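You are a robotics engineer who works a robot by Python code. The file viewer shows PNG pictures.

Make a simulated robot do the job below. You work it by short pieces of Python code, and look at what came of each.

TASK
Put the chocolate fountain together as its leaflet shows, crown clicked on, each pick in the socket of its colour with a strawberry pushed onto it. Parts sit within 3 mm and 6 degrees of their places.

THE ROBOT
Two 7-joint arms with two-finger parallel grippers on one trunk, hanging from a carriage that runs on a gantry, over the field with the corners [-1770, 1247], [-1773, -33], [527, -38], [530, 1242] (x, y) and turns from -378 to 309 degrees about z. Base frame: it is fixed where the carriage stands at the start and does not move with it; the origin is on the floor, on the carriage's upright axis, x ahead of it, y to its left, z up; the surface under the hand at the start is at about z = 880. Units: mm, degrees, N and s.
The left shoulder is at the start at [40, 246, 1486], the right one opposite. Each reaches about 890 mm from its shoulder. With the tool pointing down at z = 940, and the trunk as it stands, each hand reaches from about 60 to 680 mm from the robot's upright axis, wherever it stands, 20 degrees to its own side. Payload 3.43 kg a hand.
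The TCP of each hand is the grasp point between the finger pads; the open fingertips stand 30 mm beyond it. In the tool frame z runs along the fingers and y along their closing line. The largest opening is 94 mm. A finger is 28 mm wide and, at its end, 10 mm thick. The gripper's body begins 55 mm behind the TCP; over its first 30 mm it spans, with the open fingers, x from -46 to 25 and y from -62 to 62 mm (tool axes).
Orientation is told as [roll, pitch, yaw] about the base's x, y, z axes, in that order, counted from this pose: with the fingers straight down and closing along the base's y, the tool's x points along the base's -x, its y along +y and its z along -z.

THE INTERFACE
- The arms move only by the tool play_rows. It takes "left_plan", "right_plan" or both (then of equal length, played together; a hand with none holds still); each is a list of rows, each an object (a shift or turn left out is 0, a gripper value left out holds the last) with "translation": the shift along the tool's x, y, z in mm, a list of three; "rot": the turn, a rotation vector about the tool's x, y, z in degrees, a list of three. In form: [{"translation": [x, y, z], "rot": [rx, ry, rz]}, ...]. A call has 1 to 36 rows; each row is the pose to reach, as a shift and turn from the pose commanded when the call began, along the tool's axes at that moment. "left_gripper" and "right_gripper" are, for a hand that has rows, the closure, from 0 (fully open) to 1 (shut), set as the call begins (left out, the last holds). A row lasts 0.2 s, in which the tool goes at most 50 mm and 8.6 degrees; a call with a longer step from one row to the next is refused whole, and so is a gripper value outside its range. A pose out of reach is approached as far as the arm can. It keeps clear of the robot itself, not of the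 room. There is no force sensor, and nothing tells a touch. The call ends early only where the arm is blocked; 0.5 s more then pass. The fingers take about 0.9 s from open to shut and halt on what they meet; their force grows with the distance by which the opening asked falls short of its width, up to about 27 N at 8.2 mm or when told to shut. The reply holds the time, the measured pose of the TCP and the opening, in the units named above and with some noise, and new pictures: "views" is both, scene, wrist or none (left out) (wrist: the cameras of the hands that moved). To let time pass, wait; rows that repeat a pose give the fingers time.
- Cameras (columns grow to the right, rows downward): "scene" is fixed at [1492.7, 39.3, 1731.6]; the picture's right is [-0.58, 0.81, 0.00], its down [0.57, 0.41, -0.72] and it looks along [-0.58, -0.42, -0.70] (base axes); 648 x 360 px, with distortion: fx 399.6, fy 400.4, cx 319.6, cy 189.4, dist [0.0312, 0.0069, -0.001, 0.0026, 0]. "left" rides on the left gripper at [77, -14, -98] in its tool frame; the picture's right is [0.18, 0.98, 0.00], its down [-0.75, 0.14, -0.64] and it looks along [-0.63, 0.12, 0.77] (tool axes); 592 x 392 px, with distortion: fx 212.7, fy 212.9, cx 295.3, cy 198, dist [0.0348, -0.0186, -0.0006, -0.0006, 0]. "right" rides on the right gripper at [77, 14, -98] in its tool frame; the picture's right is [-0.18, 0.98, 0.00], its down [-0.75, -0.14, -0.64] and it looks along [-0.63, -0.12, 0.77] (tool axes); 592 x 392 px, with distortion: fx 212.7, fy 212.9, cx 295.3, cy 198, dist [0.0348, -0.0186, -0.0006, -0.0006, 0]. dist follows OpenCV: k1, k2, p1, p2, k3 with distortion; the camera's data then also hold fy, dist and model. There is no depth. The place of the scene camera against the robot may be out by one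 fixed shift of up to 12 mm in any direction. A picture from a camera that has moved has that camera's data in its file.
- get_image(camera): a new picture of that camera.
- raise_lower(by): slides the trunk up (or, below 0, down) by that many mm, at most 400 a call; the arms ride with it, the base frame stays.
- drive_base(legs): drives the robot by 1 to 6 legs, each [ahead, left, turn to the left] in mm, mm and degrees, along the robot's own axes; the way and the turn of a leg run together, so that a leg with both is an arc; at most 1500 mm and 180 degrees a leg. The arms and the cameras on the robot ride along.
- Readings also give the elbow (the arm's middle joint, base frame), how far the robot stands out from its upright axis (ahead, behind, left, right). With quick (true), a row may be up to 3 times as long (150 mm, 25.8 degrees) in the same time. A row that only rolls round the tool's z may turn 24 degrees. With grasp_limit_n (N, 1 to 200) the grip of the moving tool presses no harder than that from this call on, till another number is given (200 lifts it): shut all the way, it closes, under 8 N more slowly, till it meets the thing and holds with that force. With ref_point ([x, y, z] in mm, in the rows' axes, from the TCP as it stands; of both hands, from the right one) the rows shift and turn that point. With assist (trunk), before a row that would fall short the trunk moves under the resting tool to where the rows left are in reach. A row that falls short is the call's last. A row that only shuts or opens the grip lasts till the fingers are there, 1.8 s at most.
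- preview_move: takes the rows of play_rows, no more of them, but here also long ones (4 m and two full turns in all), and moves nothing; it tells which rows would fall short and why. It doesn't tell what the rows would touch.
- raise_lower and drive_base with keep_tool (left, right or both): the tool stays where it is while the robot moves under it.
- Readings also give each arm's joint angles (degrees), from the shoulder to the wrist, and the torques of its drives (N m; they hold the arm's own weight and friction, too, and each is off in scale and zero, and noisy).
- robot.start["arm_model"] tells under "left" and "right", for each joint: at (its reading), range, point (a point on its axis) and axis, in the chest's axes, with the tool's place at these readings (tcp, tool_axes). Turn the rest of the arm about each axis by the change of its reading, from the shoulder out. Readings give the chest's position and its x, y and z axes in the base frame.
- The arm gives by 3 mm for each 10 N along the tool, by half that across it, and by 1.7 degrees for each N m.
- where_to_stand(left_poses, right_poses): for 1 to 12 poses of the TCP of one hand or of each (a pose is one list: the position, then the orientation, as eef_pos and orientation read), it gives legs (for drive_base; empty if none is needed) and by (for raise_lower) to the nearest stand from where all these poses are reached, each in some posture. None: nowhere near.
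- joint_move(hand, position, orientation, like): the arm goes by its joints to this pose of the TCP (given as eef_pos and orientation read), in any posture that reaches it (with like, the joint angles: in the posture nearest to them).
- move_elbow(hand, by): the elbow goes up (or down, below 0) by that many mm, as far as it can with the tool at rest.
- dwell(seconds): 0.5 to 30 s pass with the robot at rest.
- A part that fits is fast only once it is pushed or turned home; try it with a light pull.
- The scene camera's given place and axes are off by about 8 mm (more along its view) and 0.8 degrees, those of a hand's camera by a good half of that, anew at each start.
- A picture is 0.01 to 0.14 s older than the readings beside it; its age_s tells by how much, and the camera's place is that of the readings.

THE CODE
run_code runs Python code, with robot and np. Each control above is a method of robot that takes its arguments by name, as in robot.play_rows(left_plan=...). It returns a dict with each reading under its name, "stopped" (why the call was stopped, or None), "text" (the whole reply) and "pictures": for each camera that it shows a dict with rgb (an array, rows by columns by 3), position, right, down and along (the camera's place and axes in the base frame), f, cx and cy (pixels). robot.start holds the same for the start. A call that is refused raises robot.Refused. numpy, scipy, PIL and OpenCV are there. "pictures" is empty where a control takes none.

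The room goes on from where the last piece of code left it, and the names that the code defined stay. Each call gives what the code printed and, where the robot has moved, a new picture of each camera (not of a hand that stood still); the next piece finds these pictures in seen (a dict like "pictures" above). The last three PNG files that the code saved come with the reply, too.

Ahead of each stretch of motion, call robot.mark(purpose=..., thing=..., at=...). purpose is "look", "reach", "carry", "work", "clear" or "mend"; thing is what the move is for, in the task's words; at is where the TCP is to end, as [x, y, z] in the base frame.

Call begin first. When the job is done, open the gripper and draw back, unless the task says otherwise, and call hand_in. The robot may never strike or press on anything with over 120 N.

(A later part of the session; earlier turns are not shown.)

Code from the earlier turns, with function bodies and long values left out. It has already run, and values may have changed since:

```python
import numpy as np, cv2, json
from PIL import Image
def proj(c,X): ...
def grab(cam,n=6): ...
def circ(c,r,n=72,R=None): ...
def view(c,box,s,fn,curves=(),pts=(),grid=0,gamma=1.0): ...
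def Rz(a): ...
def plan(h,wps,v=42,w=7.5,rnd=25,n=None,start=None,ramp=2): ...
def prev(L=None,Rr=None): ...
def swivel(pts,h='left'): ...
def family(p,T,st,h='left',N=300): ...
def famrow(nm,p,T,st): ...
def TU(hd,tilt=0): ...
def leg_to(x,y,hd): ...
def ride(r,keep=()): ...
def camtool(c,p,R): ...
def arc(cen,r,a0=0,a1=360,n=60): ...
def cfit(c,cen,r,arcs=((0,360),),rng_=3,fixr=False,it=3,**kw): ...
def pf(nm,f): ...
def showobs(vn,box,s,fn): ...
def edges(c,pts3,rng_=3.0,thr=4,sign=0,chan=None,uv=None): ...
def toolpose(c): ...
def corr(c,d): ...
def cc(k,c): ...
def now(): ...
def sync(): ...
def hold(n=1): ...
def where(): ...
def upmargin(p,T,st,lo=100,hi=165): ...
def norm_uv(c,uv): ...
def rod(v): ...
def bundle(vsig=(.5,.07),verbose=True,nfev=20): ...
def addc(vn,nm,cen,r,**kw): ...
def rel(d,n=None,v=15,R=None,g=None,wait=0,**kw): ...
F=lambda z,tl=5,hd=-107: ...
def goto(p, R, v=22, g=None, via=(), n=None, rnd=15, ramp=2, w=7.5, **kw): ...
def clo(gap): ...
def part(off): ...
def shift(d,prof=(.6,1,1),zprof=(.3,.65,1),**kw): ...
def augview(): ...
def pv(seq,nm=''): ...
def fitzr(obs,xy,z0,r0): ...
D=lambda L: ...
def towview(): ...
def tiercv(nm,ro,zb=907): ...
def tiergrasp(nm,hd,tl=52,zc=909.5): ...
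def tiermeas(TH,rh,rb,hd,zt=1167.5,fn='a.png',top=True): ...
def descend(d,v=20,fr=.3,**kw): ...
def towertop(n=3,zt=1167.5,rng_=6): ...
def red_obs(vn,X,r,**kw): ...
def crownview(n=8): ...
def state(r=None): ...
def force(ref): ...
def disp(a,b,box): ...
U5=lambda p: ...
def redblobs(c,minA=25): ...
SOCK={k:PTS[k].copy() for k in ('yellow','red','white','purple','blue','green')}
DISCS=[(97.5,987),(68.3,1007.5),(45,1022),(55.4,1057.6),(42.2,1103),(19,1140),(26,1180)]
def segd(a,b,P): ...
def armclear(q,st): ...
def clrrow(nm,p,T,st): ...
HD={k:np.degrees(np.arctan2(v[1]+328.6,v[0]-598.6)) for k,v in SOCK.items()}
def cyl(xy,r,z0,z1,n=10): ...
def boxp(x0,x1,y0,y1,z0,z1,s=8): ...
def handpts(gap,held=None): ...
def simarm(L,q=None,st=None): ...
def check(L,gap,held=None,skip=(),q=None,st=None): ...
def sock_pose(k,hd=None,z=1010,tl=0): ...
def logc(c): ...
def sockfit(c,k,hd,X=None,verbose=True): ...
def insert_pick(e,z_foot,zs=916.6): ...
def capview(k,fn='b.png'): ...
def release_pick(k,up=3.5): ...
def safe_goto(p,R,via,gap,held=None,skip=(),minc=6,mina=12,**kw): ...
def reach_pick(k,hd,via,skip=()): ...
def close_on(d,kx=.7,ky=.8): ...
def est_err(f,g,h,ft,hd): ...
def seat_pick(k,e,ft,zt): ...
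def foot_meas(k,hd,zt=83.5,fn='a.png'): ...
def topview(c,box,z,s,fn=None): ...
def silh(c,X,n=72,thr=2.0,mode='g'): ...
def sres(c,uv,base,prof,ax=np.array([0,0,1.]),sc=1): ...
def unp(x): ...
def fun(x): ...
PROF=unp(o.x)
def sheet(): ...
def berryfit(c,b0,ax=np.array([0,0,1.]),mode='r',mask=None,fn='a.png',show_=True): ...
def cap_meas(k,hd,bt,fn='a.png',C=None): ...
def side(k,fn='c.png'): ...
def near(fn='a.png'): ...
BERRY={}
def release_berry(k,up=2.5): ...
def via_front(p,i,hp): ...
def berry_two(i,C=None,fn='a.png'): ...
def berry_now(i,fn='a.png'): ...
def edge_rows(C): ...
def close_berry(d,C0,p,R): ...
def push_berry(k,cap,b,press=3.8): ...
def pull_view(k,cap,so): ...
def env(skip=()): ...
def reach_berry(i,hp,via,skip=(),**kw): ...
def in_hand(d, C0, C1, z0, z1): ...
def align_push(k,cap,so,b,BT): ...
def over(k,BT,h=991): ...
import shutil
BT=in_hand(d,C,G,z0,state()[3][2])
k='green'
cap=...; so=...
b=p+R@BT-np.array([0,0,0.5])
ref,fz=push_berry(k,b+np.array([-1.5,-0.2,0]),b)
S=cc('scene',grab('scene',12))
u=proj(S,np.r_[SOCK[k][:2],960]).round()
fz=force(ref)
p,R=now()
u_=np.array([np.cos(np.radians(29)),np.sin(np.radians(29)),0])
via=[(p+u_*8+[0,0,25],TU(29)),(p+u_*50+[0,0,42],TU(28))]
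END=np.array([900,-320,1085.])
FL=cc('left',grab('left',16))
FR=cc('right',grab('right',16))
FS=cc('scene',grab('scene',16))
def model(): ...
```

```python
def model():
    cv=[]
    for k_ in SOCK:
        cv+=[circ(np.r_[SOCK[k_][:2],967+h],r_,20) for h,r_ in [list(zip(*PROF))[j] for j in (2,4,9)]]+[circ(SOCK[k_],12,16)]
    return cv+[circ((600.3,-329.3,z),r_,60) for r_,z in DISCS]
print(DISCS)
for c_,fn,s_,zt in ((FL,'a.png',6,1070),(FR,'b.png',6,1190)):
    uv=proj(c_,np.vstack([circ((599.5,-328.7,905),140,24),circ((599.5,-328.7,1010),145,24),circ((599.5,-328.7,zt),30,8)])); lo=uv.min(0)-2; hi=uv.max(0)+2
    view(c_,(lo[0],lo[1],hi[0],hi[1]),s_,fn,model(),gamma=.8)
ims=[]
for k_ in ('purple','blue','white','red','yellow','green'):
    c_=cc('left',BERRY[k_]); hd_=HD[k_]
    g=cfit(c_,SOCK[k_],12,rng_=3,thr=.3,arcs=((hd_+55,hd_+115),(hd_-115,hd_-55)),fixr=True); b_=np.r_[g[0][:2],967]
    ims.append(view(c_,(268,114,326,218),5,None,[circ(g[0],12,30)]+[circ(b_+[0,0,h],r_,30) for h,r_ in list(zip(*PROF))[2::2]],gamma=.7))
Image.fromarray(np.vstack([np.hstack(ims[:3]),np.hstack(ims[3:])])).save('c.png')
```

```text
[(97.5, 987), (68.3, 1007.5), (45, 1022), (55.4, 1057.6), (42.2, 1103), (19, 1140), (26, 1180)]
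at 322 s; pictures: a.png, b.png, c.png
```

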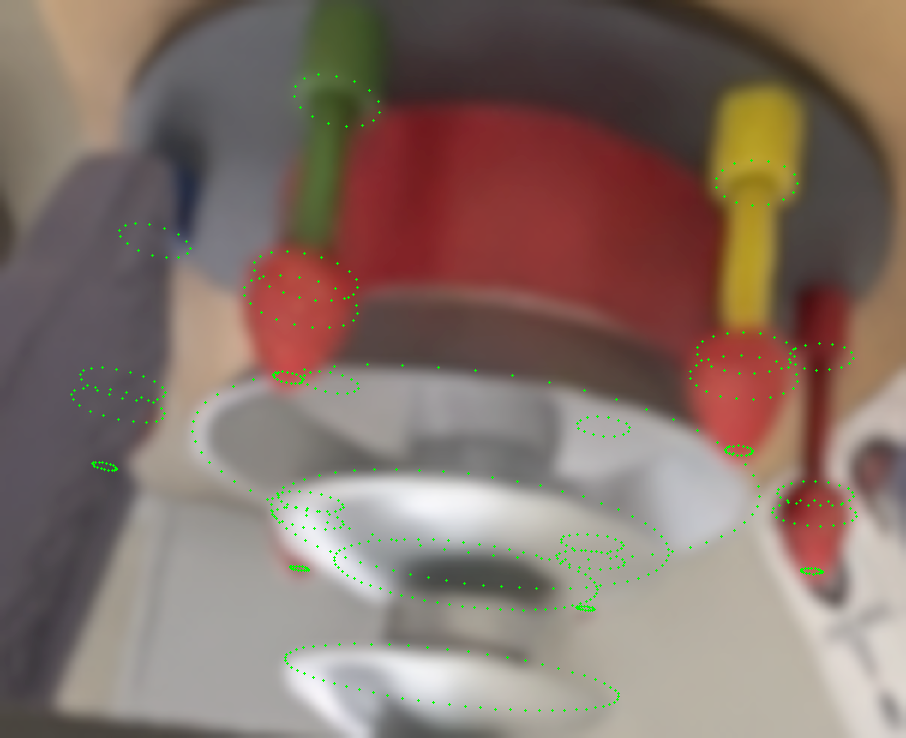

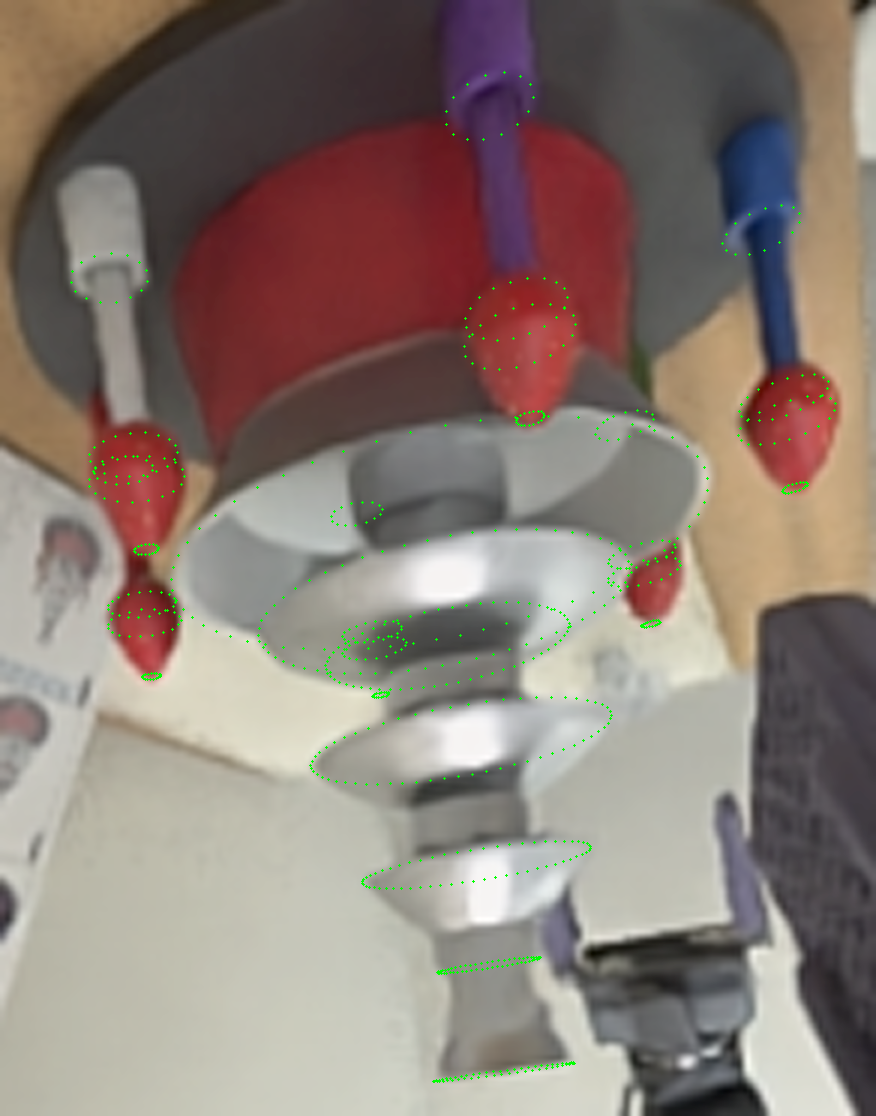

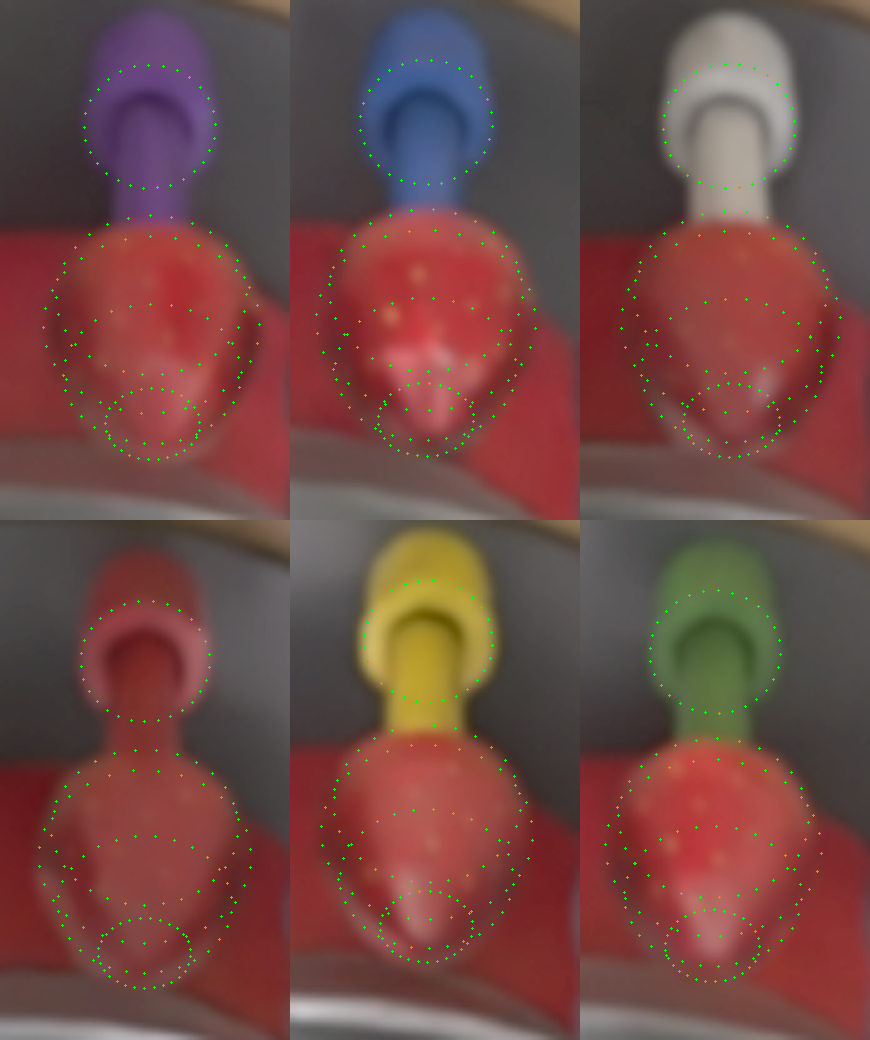

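Request:
hand_in()

```text
Handed in.
```

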